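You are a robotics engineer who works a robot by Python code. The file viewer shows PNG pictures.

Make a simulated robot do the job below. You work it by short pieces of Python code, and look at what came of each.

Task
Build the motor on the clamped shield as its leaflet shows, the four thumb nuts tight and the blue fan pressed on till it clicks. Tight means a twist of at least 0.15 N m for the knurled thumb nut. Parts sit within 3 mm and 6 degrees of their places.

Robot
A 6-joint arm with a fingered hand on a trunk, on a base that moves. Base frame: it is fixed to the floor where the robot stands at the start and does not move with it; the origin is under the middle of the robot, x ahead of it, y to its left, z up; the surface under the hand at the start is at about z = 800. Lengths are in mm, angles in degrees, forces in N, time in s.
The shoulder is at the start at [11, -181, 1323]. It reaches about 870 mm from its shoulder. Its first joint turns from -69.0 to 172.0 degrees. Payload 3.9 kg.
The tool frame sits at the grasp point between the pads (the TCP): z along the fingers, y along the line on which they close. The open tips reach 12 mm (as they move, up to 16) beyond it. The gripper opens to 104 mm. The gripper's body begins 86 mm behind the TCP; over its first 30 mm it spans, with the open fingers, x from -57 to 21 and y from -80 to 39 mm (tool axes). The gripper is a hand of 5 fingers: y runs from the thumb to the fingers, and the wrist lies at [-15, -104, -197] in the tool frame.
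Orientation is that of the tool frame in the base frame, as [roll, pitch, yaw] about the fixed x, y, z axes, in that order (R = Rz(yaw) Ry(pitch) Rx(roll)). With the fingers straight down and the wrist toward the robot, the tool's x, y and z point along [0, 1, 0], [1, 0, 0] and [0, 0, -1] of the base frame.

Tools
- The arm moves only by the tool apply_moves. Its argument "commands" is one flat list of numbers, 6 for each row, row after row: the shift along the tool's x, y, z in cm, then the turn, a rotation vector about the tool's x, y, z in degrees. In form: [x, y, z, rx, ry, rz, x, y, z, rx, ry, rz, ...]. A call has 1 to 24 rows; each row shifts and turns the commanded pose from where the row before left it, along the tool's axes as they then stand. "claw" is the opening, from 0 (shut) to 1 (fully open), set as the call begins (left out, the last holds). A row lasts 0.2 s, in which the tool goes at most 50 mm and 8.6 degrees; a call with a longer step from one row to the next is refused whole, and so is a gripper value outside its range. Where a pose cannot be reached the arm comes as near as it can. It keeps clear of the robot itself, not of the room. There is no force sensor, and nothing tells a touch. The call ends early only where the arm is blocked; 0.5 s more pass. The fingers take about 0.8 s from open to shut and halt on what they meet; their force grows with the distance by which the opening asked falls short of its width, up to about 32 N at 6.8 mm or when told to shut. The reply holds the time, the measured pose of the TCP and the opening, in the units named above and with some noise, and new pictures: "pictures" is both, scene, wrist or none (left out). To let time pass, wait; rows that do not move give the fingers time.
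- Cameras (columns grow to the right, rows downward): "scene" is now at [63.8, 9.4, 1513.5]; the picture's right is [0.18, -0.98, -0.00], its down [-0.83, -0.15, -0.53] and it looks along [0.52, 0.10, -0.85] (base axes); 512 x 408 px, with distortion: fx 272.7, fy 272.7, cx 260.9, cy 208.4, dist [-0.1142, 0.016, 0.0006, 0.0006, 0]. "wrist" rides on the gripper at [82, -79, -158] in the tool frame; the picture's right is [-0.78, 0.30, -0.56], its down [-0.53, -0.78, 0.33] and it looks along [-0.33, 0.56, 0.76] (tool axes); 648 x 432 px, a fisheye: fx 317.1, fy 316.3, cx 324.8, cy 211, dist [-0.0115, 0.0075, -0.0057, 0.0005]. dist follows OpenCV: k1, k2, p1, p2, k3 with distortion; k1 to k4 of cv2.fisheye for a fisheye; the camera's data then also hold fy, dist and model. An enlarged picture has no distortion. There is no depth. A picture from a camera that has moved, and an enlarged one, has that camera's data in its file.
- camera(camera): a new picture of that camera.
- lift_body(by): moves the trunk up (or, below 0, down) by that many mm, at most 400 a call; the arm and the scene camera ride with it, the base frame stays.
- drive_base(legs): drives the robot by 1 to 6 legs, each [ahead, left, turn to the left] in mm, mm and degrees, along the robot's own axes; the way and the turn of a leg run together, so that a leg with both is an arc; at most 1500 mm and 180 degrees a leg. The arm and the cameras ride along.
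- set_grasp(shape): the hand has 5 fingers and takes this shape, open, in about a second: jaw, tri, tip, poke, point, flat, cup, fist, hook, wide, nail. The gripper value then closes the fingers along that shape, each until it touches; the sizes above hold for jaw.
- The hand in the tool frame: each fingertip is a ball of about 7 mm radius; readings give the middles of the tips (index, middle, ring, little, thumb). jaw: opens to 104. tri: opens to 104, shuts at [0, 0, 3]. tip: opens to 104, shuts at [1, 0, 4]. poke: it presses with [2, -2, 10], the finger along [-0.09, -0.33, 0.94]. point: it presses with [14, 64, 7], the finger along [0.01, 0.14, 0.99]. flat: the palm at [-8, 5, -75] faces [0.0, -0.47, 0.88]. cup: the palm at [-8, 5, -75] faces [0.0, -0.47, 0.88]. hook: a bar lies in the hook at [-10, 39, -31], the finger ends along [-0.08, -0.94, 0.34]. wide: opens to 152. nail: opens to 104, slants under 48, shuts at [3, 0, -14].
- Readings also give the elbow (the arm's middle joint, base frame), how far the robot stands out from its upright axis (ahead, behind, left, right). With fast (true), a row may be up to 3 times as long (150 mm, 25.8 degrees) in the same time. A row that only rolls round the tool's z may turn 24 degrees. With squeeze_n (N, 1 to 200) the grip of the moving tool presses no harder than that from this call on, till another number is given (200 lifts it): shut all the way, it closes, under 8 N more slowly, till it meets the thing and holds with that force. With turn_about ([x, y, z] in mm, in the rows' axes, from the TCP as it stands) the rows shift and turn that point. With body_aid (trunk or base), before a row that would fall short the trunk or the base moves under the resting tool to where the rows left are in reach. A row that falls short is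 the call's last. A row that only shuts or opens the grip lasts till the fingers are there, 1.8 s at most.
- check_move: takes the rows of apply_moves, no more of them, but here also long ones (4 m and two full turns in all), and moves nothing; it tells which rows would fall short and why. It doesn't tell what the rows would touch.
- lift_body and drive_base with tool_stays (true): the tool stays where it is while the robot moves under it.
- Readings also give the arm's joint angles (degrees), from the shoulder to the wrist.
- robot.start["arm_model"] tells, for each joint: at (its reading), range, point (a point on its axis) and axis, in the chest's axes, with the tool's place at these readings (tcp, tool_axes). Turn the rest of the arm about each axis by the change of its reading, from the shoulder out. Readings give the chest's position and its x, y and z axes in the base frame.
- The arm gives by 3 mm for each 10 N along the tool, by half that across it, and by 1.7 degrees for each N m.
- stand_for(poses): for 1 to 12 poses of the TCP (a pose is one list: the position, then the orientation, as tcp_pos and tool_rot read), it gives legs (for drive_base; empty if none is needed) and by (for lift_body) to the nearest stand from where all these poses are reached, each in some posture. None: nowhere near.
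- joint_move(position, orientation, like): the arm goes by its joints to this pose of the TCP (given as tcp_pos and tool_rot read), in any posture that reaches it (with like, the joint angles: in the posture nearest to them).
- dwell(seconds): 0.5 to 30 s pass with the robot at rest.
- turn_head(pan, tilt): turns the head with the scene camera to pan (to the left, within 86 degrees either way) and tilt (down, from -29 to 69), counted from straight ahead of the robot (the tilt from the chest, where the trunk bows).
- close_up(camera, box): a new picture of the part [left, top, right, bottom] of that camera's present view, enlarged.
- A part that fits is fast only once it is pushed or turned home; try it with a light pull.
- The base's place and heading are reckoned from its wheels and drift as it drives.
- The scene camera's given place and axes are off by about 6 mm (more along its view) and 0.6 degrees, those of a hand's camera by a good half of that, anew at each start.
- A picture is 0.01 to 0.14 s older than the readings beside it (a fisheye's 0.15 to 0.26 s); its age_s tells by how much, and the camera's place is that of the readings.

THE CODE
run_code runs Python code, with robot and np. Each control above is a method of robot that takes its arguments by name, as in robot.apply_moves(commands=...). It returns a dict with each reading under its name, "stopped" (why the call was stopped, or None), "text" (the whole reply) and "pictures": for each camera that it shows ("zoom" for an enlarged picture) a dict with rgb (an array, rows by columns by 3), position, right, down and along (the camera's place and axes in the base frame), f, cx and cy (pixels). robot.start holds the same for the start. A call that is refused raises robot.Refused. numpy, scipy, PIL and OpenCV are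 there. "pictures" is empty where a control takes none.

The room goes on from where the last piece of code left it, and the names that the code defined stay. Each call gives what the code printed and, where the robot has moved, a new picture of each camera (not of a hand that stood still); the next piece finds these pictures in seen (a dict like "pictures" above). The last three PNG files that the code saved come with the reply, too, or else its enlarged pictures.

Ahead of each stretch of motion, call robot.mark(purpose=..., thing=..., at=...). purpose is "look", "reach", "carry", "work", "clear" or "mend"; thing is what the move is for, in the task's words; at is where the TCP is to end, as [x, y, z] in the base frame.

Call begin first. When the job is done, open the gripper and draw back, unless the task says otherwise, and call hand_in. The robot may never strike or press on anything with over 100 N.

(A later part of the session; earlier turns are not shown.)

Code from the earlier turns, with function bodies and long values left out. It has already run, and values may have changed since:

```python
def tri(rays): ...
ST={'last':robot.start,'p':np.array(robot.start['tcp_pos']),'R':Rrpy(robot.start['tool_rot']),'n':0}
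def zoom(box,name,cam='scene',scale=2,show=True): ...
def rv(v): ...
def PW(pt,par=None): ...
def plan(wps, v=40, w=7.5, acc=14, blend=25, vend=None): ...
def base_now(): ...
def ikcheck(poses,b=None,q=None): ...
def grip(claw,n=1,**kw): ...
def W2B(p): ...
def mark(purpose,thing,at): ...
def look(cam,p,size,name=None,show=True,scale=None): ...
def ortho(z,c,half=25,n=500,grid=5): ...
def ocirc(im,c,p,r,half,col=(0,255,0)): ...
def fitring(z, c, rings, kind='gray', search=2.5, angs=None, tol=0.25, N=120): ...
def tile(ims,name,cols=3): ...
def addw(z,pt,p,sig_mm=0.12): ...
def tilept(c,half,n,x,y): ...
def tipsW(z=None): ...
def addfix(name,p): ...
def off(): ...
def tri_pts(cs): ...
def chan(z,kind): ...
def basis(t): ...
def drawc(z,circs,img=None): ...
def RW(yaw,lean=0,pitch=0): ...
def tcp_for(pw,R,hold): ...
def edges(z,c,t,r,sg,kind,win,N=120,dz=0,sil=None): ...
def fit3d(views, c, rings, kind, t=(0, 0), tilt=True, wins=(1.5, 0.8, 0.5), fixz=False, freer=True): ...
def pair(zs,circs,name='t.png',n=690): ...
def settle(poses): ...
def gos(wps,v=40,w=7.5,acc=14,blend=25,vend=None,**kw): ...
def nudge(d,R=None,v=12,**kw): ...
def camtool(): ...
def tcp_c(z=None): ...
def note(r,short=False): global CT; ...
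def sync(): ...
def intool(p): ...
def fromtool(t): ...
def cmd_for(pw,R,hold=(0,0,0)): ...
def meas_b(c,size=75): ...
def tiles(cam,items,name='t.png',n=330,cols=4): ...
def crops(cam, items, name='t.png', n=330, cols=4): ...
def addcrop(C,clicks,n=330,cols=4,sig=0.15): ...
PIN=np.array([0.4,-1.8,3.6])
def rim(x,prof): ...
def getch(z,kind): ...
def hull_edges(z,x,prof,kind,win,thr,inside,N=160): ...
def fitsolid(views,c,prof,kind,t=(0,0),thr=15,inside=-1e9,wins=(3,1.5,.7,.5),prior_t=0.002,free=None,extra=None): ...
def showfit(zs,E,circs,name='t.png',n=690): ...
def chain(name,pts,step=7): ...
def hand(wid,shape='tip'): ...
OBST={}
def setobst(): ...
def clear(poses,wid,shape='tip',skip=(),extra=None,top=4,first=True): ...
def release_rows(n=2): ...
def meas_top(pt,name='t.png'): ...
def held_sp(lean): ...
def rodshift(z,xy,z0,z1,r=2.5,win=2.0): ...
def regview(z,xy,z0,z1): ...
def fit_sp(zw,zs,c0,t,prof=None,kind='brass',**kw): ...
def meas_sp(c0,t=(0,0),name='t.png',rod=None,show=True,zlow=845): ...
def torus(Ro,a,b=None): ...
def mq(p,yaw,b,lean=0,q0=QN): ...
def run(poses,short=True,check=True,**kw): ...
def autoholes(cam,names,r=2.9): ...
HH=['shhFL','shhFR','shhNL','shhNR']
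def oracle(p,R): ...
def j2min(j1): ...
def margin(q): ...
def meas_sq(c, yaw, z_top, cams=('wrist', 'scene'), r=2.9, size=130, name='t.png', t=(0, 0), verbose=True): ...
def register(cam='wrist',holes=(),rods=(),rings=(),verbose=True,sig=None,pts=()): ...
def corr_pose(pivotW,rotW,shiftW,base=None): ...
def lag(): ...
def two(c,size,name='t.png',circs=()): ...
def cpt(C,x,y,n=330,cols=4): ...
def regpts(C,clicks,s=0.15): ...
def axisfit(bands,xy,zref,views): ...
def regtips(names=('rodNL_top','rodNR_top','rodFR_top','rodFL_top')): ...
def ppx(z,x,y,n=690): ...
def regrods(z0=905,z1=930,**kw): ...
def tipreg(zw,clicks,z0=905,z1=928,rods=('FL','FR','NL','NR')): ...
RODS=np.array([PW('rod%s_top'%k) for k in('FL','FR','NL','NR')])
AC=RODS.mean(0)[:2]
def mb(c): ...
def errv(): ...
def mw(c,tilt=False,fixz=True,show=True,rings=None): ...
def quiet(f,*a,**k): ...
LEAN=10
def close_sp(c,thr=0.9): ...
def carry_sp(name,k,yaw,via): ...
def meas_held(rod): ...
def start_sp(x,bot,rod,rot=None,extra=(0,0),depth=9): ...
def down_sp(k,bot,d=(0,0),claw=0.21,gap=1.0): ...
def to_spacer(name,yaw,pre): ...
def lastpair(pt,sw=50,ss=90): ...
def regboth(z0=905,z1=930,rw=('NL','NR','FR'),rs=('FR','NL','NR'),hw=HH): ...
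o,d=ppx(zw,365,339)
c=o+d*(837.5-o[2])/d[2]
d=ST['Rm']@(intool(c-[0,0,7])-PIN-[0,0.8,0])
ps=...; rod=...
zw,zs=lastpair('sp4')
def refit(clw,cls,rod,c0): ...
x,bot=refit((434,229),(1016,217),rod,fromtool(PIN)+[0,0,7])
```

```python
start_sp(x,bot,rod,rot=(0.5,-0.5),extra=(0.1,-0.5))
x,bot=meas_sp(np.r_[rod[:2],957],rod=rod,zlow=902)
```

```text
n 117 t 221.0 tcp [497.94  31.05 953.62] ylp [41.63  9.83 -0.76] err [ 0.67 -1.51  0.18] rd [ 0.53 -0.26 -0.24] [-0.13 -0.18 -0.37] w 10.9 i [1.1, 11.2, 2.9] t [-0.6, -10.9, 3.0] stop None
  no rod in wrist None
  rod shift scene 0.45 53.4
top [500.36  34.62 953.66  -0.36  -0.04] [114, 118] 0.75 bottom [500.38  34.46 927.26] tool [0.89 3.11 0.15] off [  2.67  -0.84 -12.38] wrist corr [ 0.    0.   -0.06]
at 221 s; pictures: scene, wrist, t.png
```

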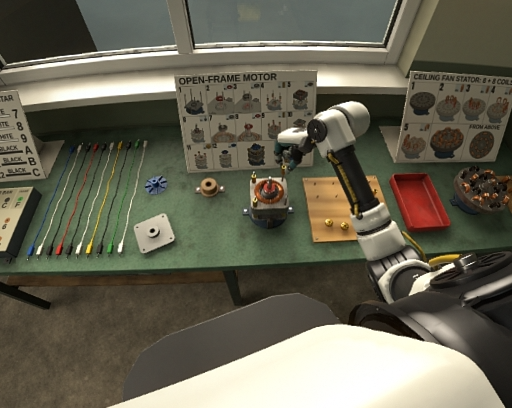

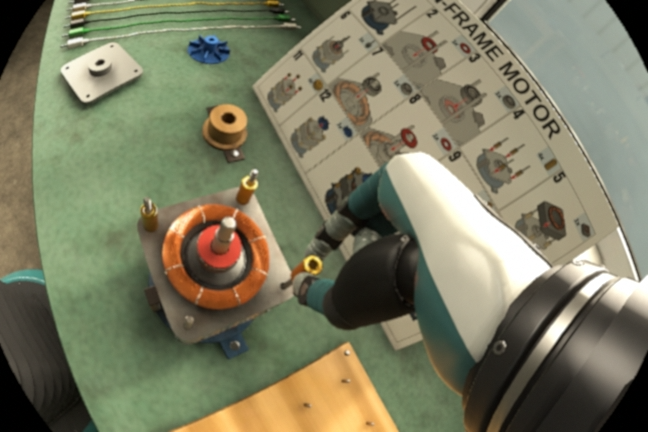

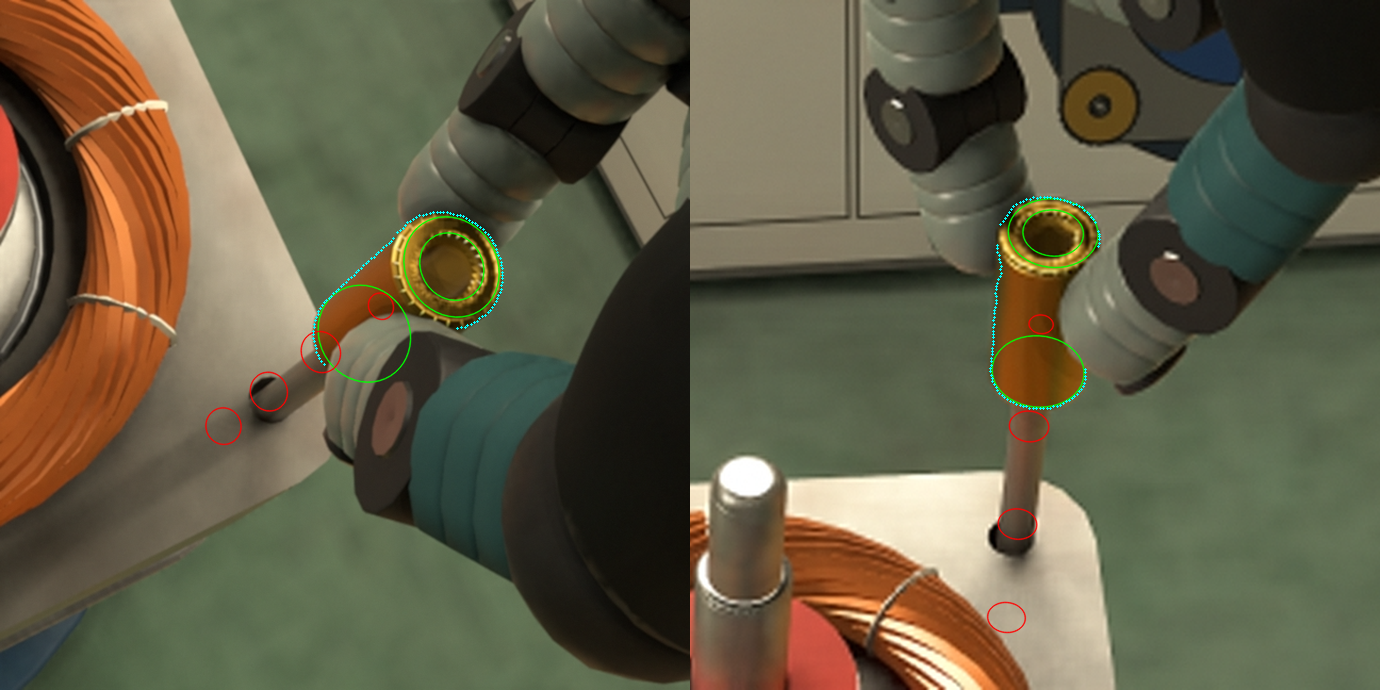

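```python
p=down_sp('FR',np.array([0,0,931.3]),d=(0,0),claw=0.24,gap=1.0)
zs=look('scene',np.r_[PW('rodFR_top')[:2],915],80,show=False); pair([zs],[(np.r_[PW('rodFR_top')[:2],923.3],6),(np.r_[PW('rodFR_top')[:2],897.2],6)],'u.png')
BB=np.array([-1.3,-0.9,0])
sp,tgt,ps=to_spacer('sp8',28,[(p+[0,0,46],None),(cmd_for([497,-110,960],RW(35,LEAN)),RW(35,LEAN))])
```

```text
clear [('winding', (13.5, 'thumb', 0.75)), ('stack', (14.6, 'thumb', 0.75)), ('brgU', (36.1, 'thumb', 0.5)), ('spFR', (42.8, 'index', 0.75))]
n 118 t 222.5 tcp [497.19  31.59 920.97] ylp [41.74  9.88 -0.84] err [-0.08 -0.97  0.63] rd [ 2.13 -0.26  0.86] [-0.04 -0.19 -0.27] w 11.0 i [1.0, 12.1, 4.0] t [-0.4, -11.1, 1.9] stop None
n 119 t 223.8 tcp [497.18  31.5  921.06] ylp [41.74  9.86 -0.81] err [-0.09 -1.06  0.71] rd [ 2.03 -0.26  0.96] [-0.07 -0.19 -0.26] w 25.5 i [-0.2, 19.8, 4.1] t [-0.1, -20.1, 2.4] stop None
{'margin': np.float64(28.7), 'sing': 48, 'err': np.float64(0.0), 'dq': np.float64(9.4), 'q': array([ -1.,  55.,   0.,  71.,  87., -50., -35.])} 16
clear [('sp8', (2.9, 'thumb', 0.94)), ('rodFR', (9.1, 'index', 0.01)), ('spUFR', (9.1, 'index', 0.0)), ('board', (11.1, 'index', 0.99))]
at 224 s; pictures: scene, wrist, u.png
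```

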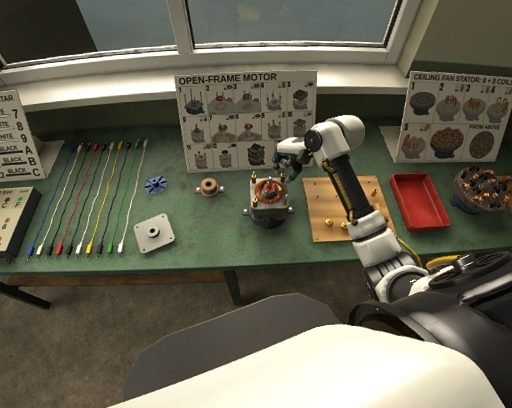

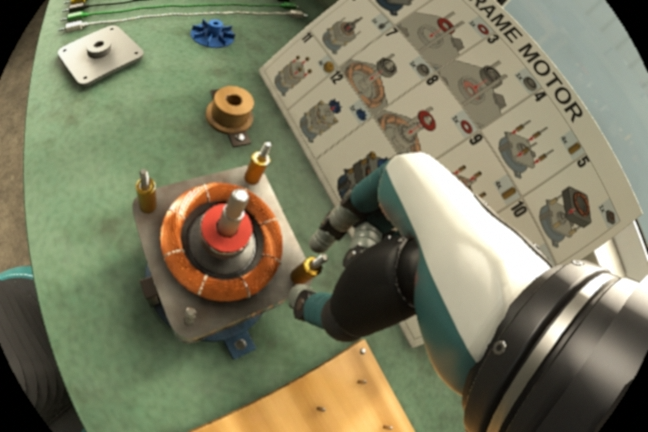

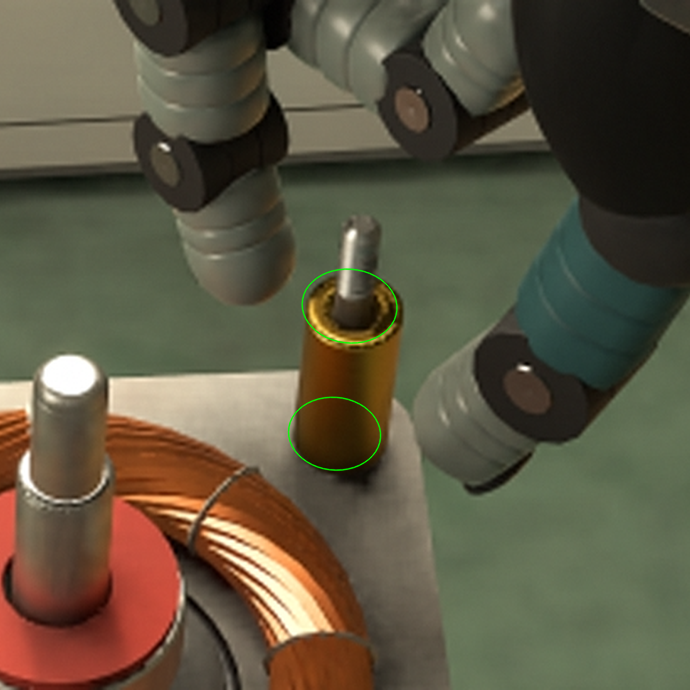

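```python
mark('reach','spacer',tgt); run(ps,claw=0.26)
c=meas_top('sp8'); print(intool(c-[0,0,7])-PIN)
```

```text
n 120 t 227.2 tcp [ 493.96 -259.27  833.16] ylp [27.58  9.93  0.17] err [-1.17  0.57 -0.67] rd [-1.63 -1.86 -0.43] [-0.14  0.11 -0.26] w 28.1 i [0.5, 21.8, 5.1] t [-0.2, -22.2, 2.7] stop None
(array([ 492.37, -259.52,  837.15]), array([-0., -0.]), array([6.95, 4.74]), 0.45) [-0.97  0.34  0.  ] pinch off [-0.89 -1.13  7.47]
[-0.5  -1.32 -0.56]
at 227 s; pictures: scene, wrist, t.png
```

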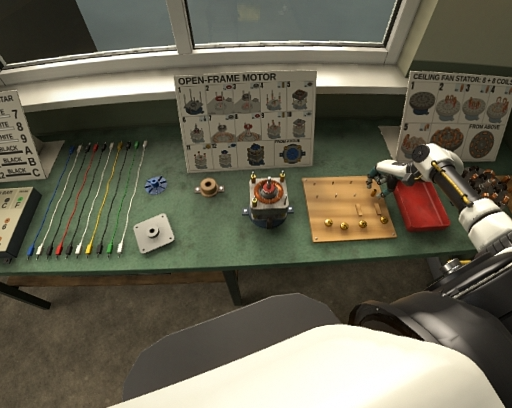

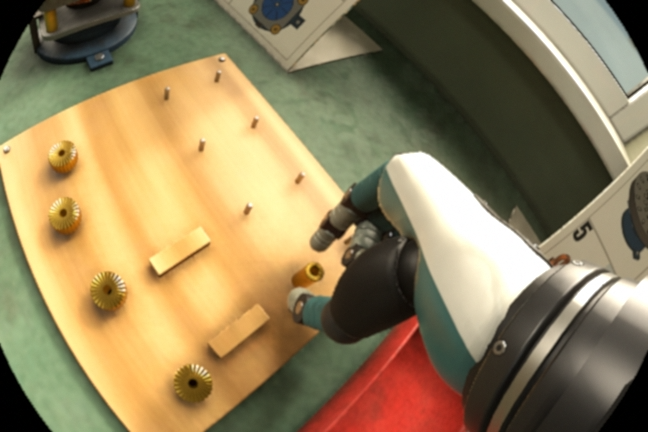

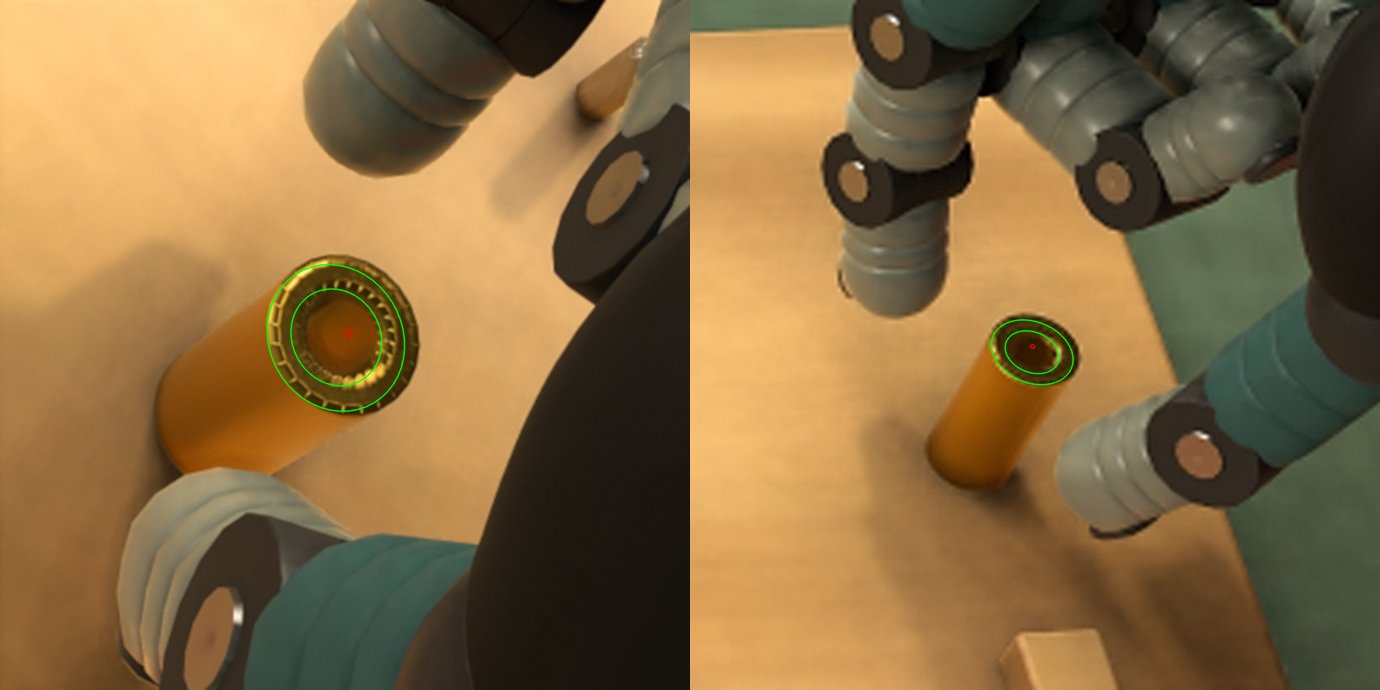

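```python
grip(0,squeeze_n=6)
mark('carry','spacer',cmd_for(PW('rodNR_top')-[0,0,23],RW(42,LEAN),PIN))
rod,R,ps=carry_sp('sp8','NR',42,[(cmd_for([462,-110,950],RW(36,LEAN)),RW(36,LEAN)),(cmd_for([424,12,982],RW(41,LEAN)),RW(41,LEAN))])
zw,zs=lastpair('sp8'); pair([zw,zs],[(fromtool(PIN)+[0,0,7],5.6)])
```

```text
n 121 t 228.6 tcp [ 494.06 -259.46  833.17] ylp [27.56  9.91  0.17] err [-1.08  0.37 -0.66] rd [-1.63 -2.06 -0.33] [-0.16  0.11 -0.28] w 8.0 i [1.3, 8.2, 3.9] t [-0.4, -14.5, 3.0] stop None
{'margin': np.float64(17.2), 'sing': 34, 'err': np.float64(0.0), 'dq': np.float64(10.5), 'q': array([  0.,  29.,   0., 126.,  45., -85.,   2.])} 15
clear [('rodNR', (8.0, 'held', 0.97)), ('shaft', (22.4, 'index', 0.98)), ('winding', (41.9, 'held', 0.98)), ('brgU', (46.2, 'index', 0.97))]
at 229 s; pictures: scene, wrist, t.png
```

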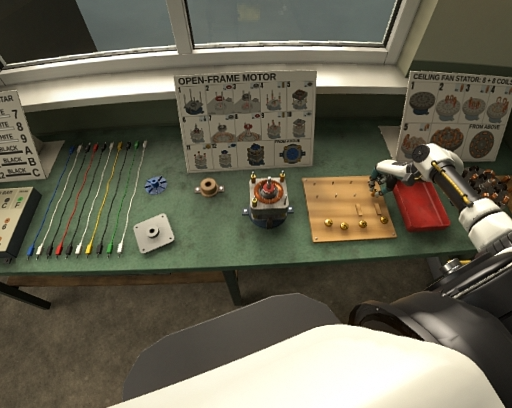

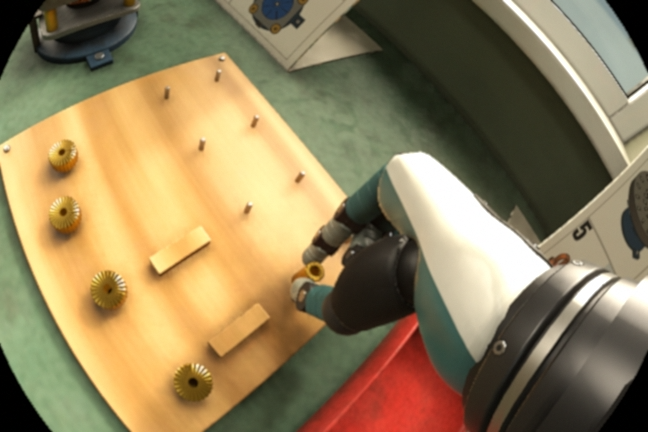

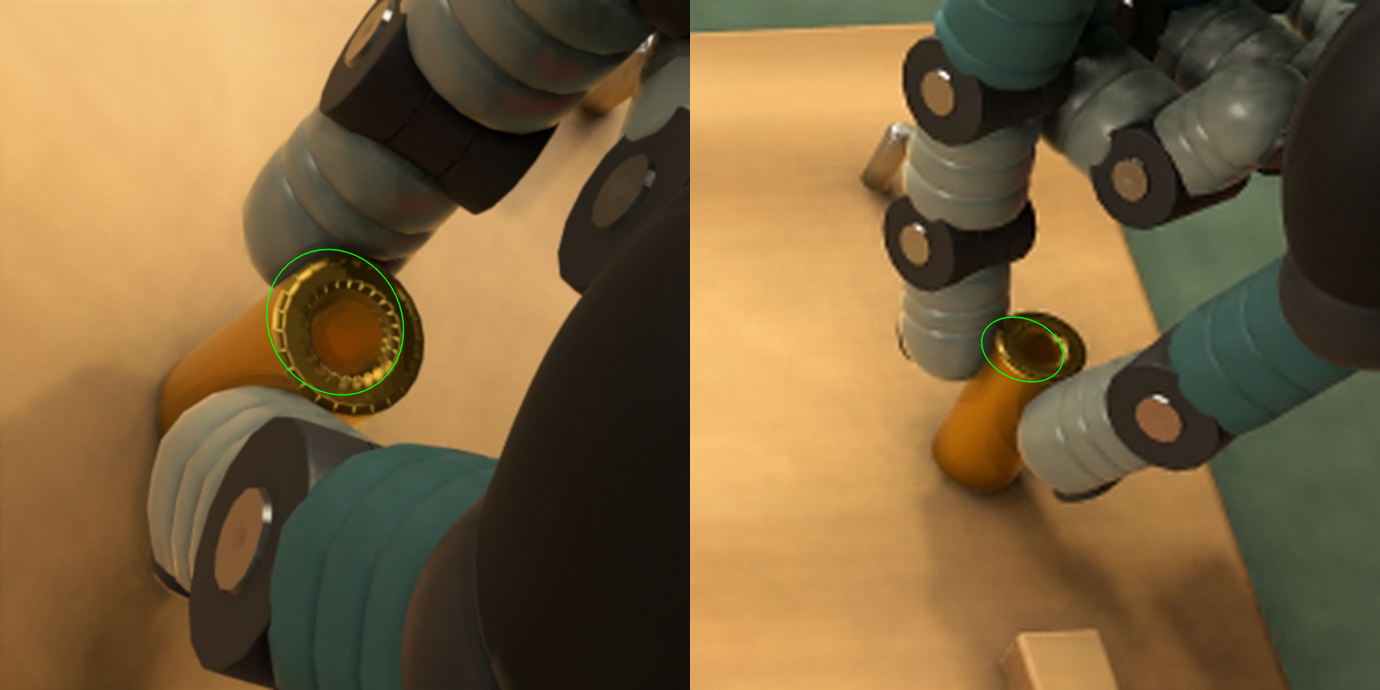

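```python
run(ps); OBST.pop('sp8')
regboth(903,925)
x,bot=meas_sp(fromtool(PIN+[-1.2,-0.5,0])+[0,0,7.5],rod=rod,zlow=902)
```

```text
n 122 t 232.3 tcp [419.14  34.79 969.68] ylp [41.33  9.95 -0.15] err [ 0.28 -0.15 -0.64] rd [ 0.05  0.16 -0.52] [ 0.06 -0.15 -0.57] w 6.3 i [1.5, 8.7, 3.6] t [0.7, -14.2, 2.5] stop None
reg scene [ 0.14  0.15 -0.    0.02 -0.02  0.01] res [ 0.1  -0.09 -0.05 -0.02  0.07  0.   -0.13  0.09 -0.26  0.36]
reg wrist [-1.76  0.23  0.12  0.07  0.   -0.05] res [-0.5   0.12 -0.3  -0.43  0.21  0.42  0.32 -0.29 -0.05  3.26 -6.81]
  rod shift wrist 0.45 17.1
  rod shift scene 0.0 34.0
top [416.28  34.66 975.32   0.33   0.36] [68, 117] 0.72 bottom [416.12  34.81 948.93] tool [ 2.71 -3.16 -5.26] off [-1.6  -0.33  9.28] wrist corr [-1.83  0.68  1.77]
at 232 s; pictures: scene, wrist, t.png
```

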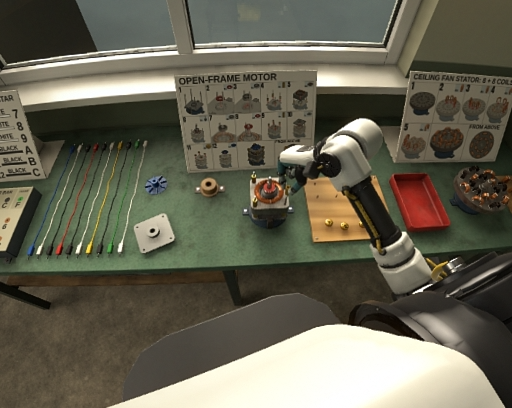

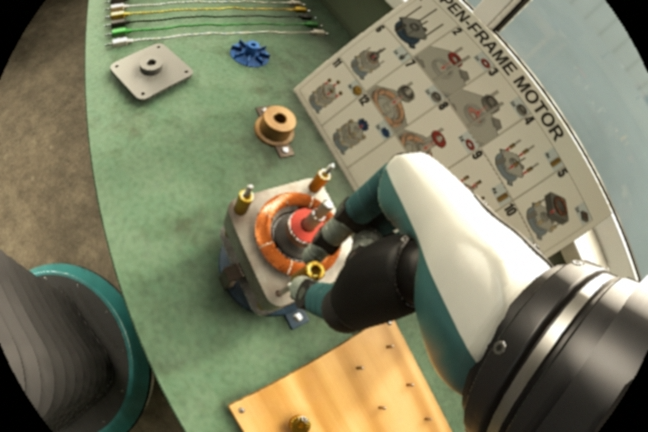

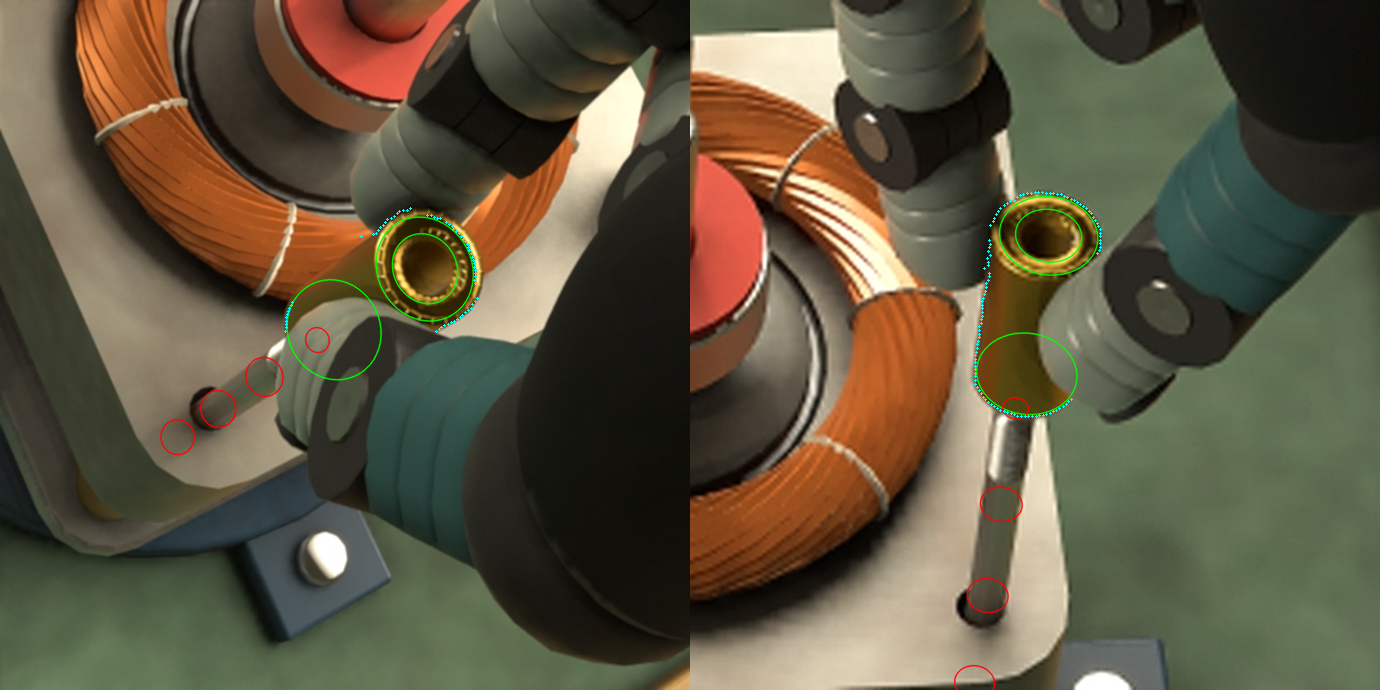

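```python
register('wrist',HH,[('NL',926,937),('FL',926,937),('NR',903,922)],sig=[1.2,1.2,1.2,.15,.15,.15])
x,bot=meas_sp(x[:3]+[1,0,-1.3],rod=rod,zlow=902)
```

```text
shhFL [ 1.35 -1.27  0.  ] [2.82] 1.0 True
   shhFR [ 1.26 -1.23  0.  ] [2.82] 1.0 True
   shhNL [ 1.37 -1.12  0.  ] [2.86] 1.0 True
   shhNR [ 1.28 -1.13  0.  ] [2.85] 1.0 True
   NL 926 1.4 13.1 True
   FL 926 1.3 17.1 True
   NR 903 0.75 13.3 True
reg wrist [-1.29  0.63  0.34  0.02 -0.03  0.03] res [-0.05  0.04 -0.11 -0.08  0.21  0.05  0.11 -0.2   0.09  0.46 -0.47]
  rod shift wrist 0.0 13.4
  rod shift scene 0.0 36.1
top [416.68  34.72 975.13   0.04   1.1 ] [66, 121] 0.78 bottom [416.18  34.74 948.74] tool [ 2.46 -2.81 -5.11] off [-1.54 -0.4   9.1 ] wrist corr [-1.29  0.63  1.32]
at 232 s; pictures: t.png
```

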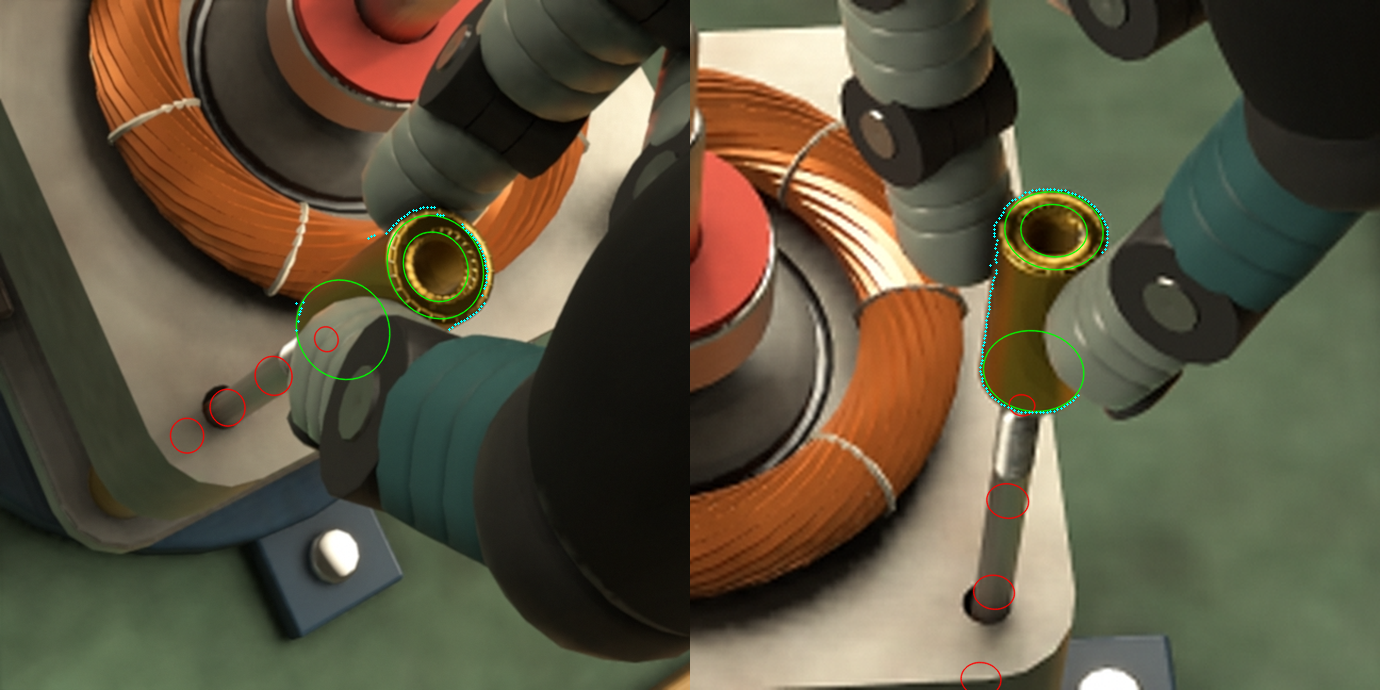

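```python
bot=np.array([416.65,34.6,948.1])
start_sp(x,bot,rod,rot=(0,-0.5),extra=(0,0))
register('scene',HH,[('NL',926,937),('FL',926,937),('NR',903,922)],verbose=False)
register('wrist',HH,[('NL',926,937),('FL',926,937)],sig=[1.2,1.2,1.2,.15,.15,.15],verbose=False)
x,bot=meas_sp(np.r_[rod[:2],957],rod=rod,zlow=902)
```

```text
n 123 t 233.7 tcp [420.1   36.05 953.56] ylp [41.38  9.73 -0.44] err [0.37 0.57 0.68] rd [ 0.37 -0.69 -0.68] [ 0.09 -0.01 -0.57] w 6.4 i [1.5, 8.7, 3.6] t [0.7, -14.2, 2.5] stop None
reg scene [ 0.09  0.11  0.03  0.02 -0.02  0.01] res [ 0.07 -0.11 -0.15 -0.06  0.1  -0.11 -0.22  0.18 -0.54  0.37  0.1 ]
reg wrist [ 0.33  0.67 -0.7  -0.07 -0.05  0.01] res [-0.1  -0.15 -0.12 -0.06  0.21  0.24  0.07  0.05 -0.08  0.17]
  no rod in wrist None
  rod shift scene 0.05 128.0
top [418.34  35.85 959.23  -0.51   4.77] [71, 122] 0.79 bottom [416.15  35.61 932.92] tool [ 1.92 -2.35 -5.43] off [-1.57  0.47 -6.72] wrist corr [ 0.33  0.67 -0.14]
at 234 s; pictures: scene, wrist, t.png
```

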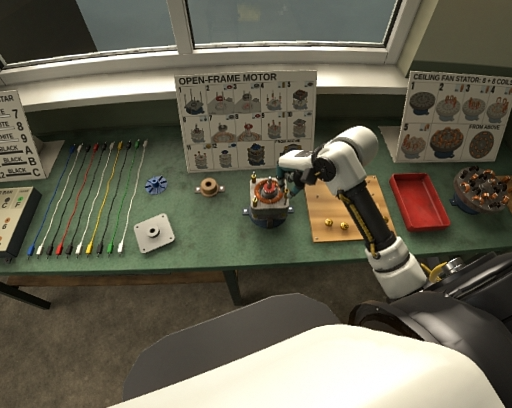

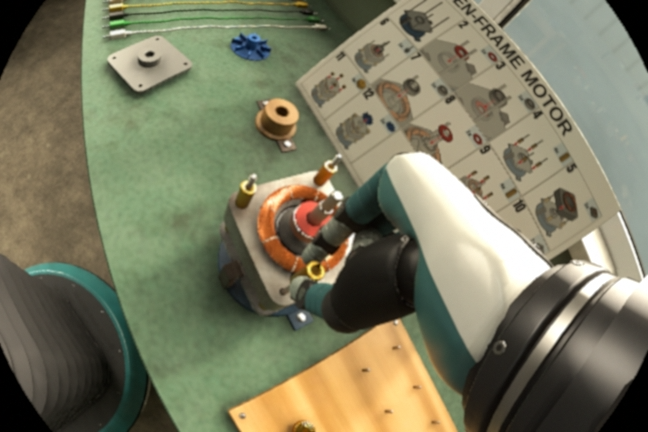

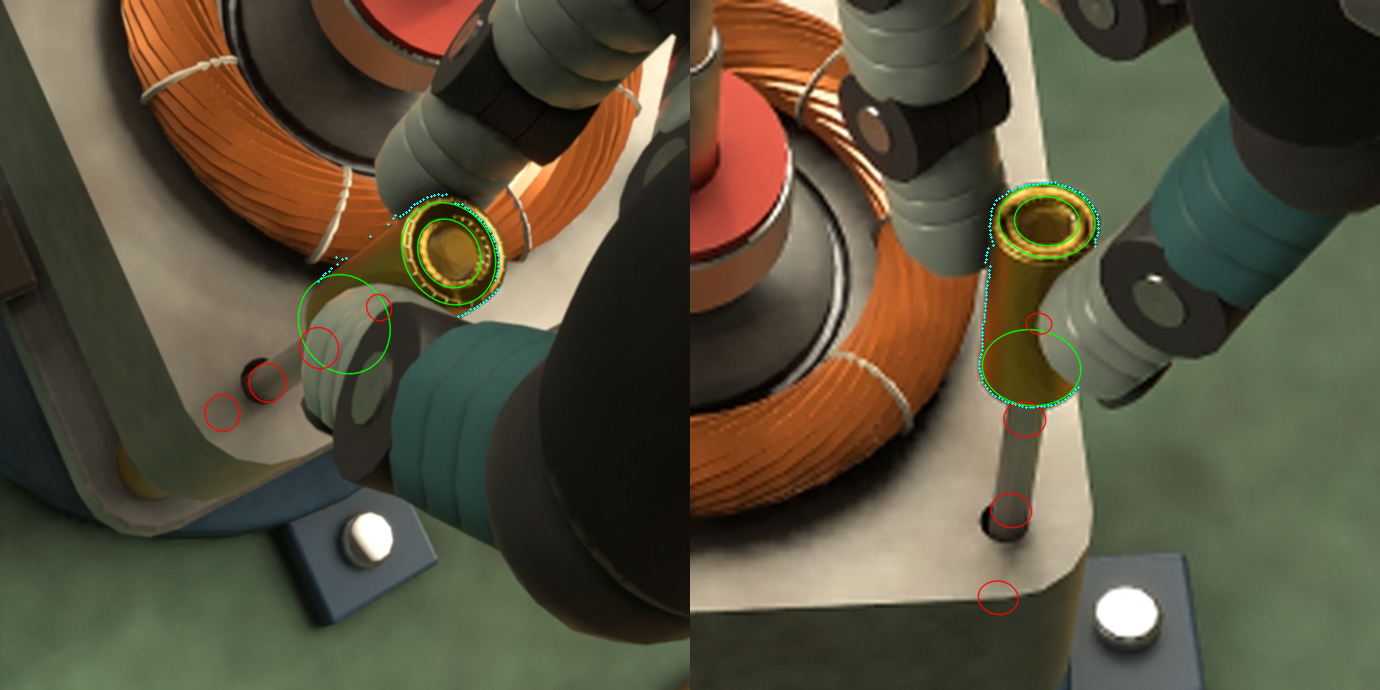

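```python
p=down_sp('NR',np.array([0,0,931.5]),d=(0,-0.3),claw=0.2,gap=2.2)
zs=look('scene',np.r_[PW('rodNR_top')[:2],915],80,show=False); z2=look('scene',PW('hub')-[0,0,10],150,show=False)
pair([zs,z2],[(np.r_[PW('rodNR_top')[:2],923.3],6),(np.r_[PW('rodNR_top')[:2],897.2],6)],'u.png')
z3=look('wrist',PW('hub')-[0,0,10],150,show=False); z4=zoom([330,40,470,150],'leafw','wrist',1,False)
pair([z3,z4],[],'t.png')
```

```text
clear [('shaft', (1.2, 'index', 0.25)), ('winding', (1.4, 'index', 0.75)), ('brgU', (5.7, 'index', 0.75)), ('stack', (12.9, 'index', 0.75))]
n 124 t 235.2 tcp [418.65  36.41 920.24] ylp [41.31  9.7  -0.48] err [-1.08  1.23 -0.54] rd [-1.03  0.71 -0.28] [ 0.09 -0.05 -0.64] w 3.9 i [0.6, 8.4, 5.3] t [1.1, -14.2, 4.4] stop None
n 125 t 236.4 tcp [419.93  36.44 919.8 ] ylp [41.32  9.65 -0.55] err [ 0.19  1.25 -0.98] rd [ 1.77 -0.39 -0.08] [ 0.1  -0.14 -0.64] w 22.2 i [-0.1, 17.1, 4.4] t [1.1, -19.0, 2.6] stop None
at 236 s; pictures: scene, wrist, u.png, t.png
```

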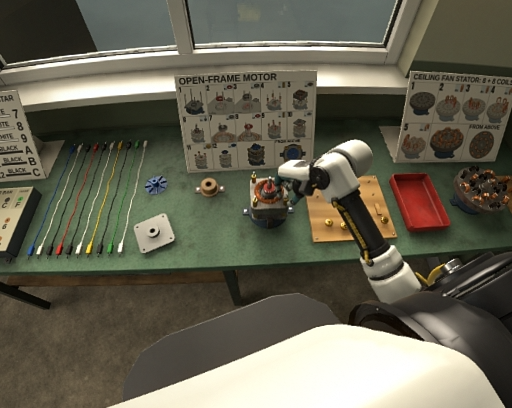

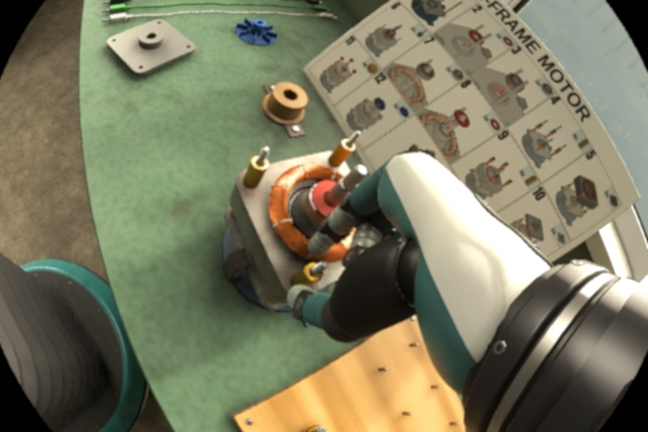

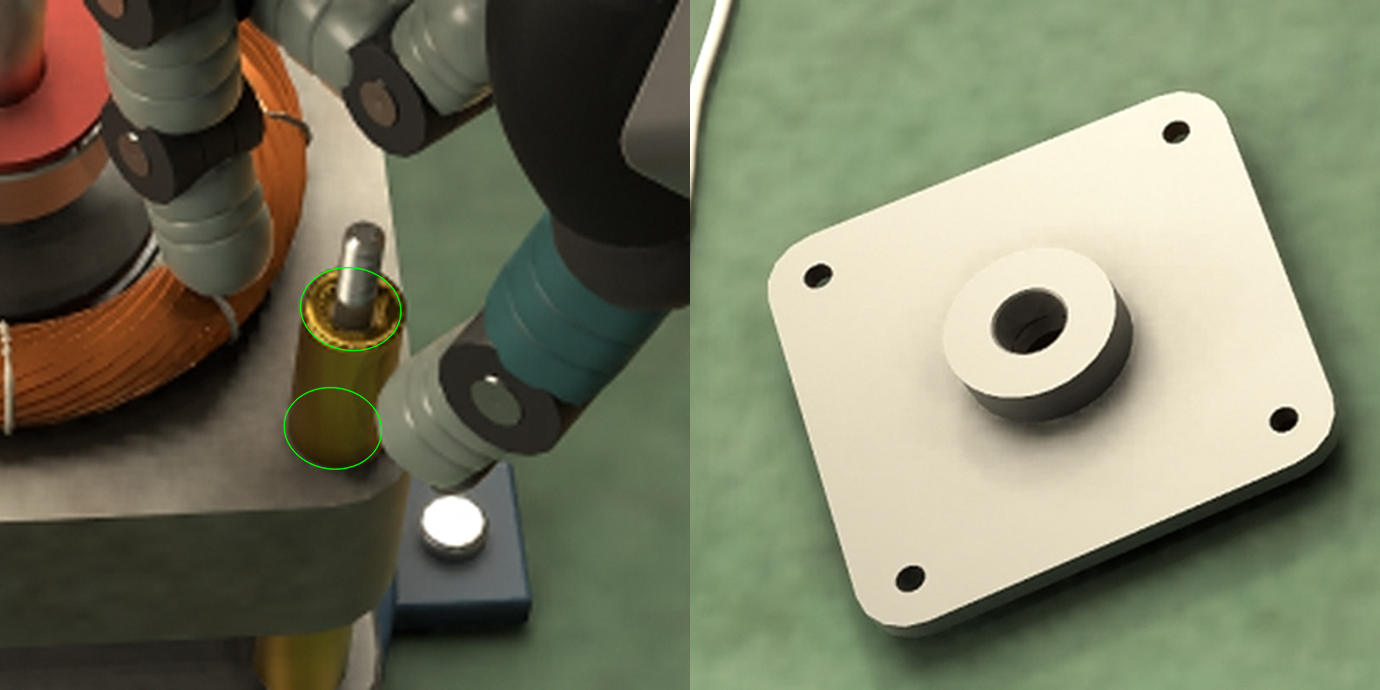

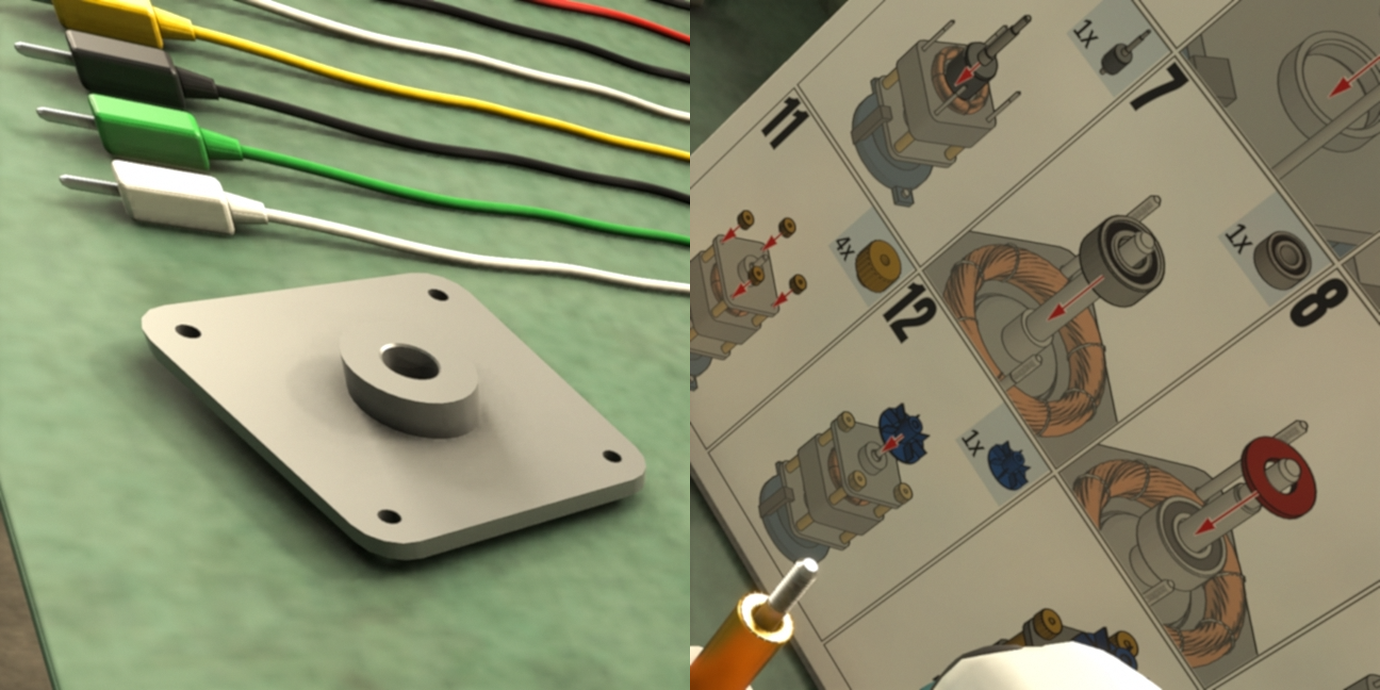

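```python
b=base_now(); hub=PW('hub'); print(b,hub, np.degrees(np.arctan2(*(PW('shhFL')-PW('shhNL'))[1::-1])))
for turn in (30,35,39,45):
    bb=(b[0],b[1],b[2]+turn,b[3])
    print(turn,[(yw,mq(W2B([hub[0],hub[1],826]),yw,bb),mq(W2B([hub[0],hub[1],990]),yw,bb)) for yw in (60,70,80,90,100,110)])
    f=PW('fan'); print('   fan',[(yw,mq(W2B([f[0],f[1],822]),yw,bb),mq(W2B([f[0],f[1],990]),yw,bb)) for yw in (15,30,45,60,75,90)])
print([(yw,mq(W2B([*AC,941]),yw,b),mq(W2B([*AC,995]),yw,b)) for yw in (36,46,56,66,76,86)])
```

```text
(-39.6, 131.5, 18.1, 0.3999999999998636) [394.3  409.85 825.64] 24.2149639167901
30 [(60, np.float64(-7.0), np.float64(-7.0)), (70, np.float64(-3.0), np.float64(-3.0)), (80, np.float64(0.0), np.float64(1.0)), (90, np.float64(4.0), np.float64(5.0)), (100, np.float64(7.0), np.float64(9.0)), (110, np.float64(9.0), np.float64(8.0))]
   fan [(15, np.float64(11.0), np.float64(10.0)), (30, np.float64(13.0), np.float64(13.0)), (45, np.float64(15.0), np.float64(16.0)), (60, np.float64(18.0), np.float64(20.0)), (75, np.float64(13.0), np.float64(23.0)), (90, -99, np.float64(26.0))]
35 [(60, np.float64(-3.0), np.float64(-1.0)), (70, np.float64(0.0), np.float64(3.0)), (80, np.float64(4.0), np.float64(8.0)), (90, np.float64(8.0), np.float64(12.0)), (100, np.float64(11.0), np.float64(13.0)), (110, np.float64(14.0), np.float64(11.0))]
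   fan [(15, np.float64(15.0), np.float64(16.0)), (30, np.float64(16.0), np.float64(19.0)), (45, np.float64(19.0), np.float64(22.0)), (60, np.float64(23.0), np.float64(26.0)), (75, np.float64(21.0), np.float64(30.0)), (90, np.float64(6.0), np.float64(29.0))]
39 [(60, np.float64(-0.0), np.float64(4.0)), (70, np.float64(3.0), np.float64(9.0)), (80, np.float64(7.0), np.float64(14.0)), (90, np.float64(11.0), np.float64(18.0)), (100, np.float64(14.0), np.float64(16.0)), (110, np.float64(17.0), np.float64(14.0))]
   fan [(15, np.float64(17.0), np.float64(20.0)), (30, np.float64(19.0), np.float64(23.0)), (45, np.float64(22.0), np.float64(27.0)), (60, np.float64(26.0), np.float64(32.0)), (75, np.float64(25.0), np.float64(33.0)), (90, np.float64(14.0), np.float64(30.0))]
45 [(60, np.float64(4.0), np.float64(13.0)), (70, np.float64(8.0), np.float64(18.0)), (80, np.float64(11.0), np.float64(21.0)), (90, np.float64(15.0), np.float64(22.0)), (100, np.float64(19.0), np.float64(24.0)), (110, np.float64(22.0), np.float64(24.0))]
   fan [(15, np.float64(22.0), np.float64(27.0)), (30, np.float64(24.0), np.float64(31.0)), (45, np.float64(27.0), np.float64(34.0)), (60, np.float64(31.0), np.float64(36.0)), (75, np.float64(28.0), np.float64(35.0)), (90, np.float64(21.0), np.float64(32.0))]
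[(36, np.float64(7.0), np.float64(10.0)), (46, np.float64(12.0), np.float64(15.0)), (56, np.float64(16.0), np.float64(16.0)), (66, np.float64(20.0), np.float64(14.0)), (76, np.float64(18.0), np.float64(12.0)), (86, np.float64(14.0), np.float64(9.0))]
at 236 s; pictures: none, as the robot has not moved
```

```python
TURN=39; bc=np.array([b[0],b[1]-0.5,0]); hb=W2B([hub[0],hub[1],992]); pre=bc+rv([0,0,-TURN])@(hb-bc); print(pre)
p0=ST['p'].copy(); Rp=RW(90-TURN)
ps=plan([(p0+[-2,-2,66],None),(pre,Rp)],v=32,acc=12,vend=12,blend=[14,0]); print(ikcheck(ps)); clear(ps,22,'tip',first=False)
mark('clear','spacer',pre); run(ps)
note(robot.set_grasp(shape='tri'))
regboth(rw=('NL','NR','FL'))
zw,zs,cw,tw=mw(np.r_[AC,921.5],tilt=True)
z1=look('scene',np.r_[AC,915],150,show=False); z2=look('wrist',np.r_[AC,915],150,show=False); pair([z2,z1],[(np.r_[r_[:2],923.3],6) for r_ in RODS],'u.png')
```

```text
[472.86  74.07 992.  ]
{'margin': np.float64(16.4), 'sing': 55, 'err': np.float64(0.0), 'dq': np.float64(10.2), 'q': array([ 16.,  12.,   0., 117.,  30., -98., -19.])}
clear [('shaft', (5.1, 'index', 0.0)), ('rodNR', (6.7, 'thumb', 0.0)), ('spUNR', (8.8, 'thumb', 0.0)), ('brgU', (18.6, 'index', 0.0))]
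n 126 t 238.3 tcp [474.18  73.51 993.12] ylp [50.47  0.06  0.11] err [ 1.31 -0.56  1.12] rd [0.44 0.53 0.4 ] [-0.05  0.11 -0.4 ] w 21.2 i [-0.1, 17.1, 4.4] t [0.7, -18.6, 2.4] stop None
n 127 t 239.2 tcp [474.03  73.74 992.9 ] ylp [50.45  0.08  0.1 ] err [ 1.17 -0.32  0.9 ] rd [0.24 0.73 0.2 ] [-0.03  0.13 -0.42] w 98.7 i [7.9, 57.5, 3.6] t [0.4, -59.6, 2.2] stop None
   q [16.6, 10.7, 0.0, 116.8, 29.4, -98.4, -19.0] tips [[-10.2, 54.4, 4.0], [-25.5, -6.8, -56.5], [-37.6, -7.9, -61.0]] base [-39.6, 131.0, 17.8] chest [-66.7, 121.3, 1322.4]
reg scene [ 0.28  0.3  -0.08  0.   -0.02  0.04] res [ 0.27 -0.15  0.27 -0.05  0.26 -0.06  0.09  0.14  9.9   0.39 -1.2 ]
reg wrist [-0.46  0.83  0.09  0.03 -0.02  0.02] res [-0.1  -0.08 -0.19 -0.07  0.23  0.11  0.15 -0.09 -0.23 -0.22  0.47]
wrist (array([457.83,  75.67, 921.5 ]), array([ 0.35, -3.42]), array([15.3,  6.5]), 0.62) tool [13.6  -9.65 71.43]
scene (array([458.18,  76.05, 921.5 ]), array([ 0.7 , -4.79]), array([15.19,  6.18]), 0.55) tool [13.58 -9.13 71.43]
c [457.78  75.87 921.9 ] [0.24, 0.24] t [ 0.52 -4.11] tool [13.78 -9.53 71.03]
at 239 s; pictures: scene, wrist, t.png, u.png
```

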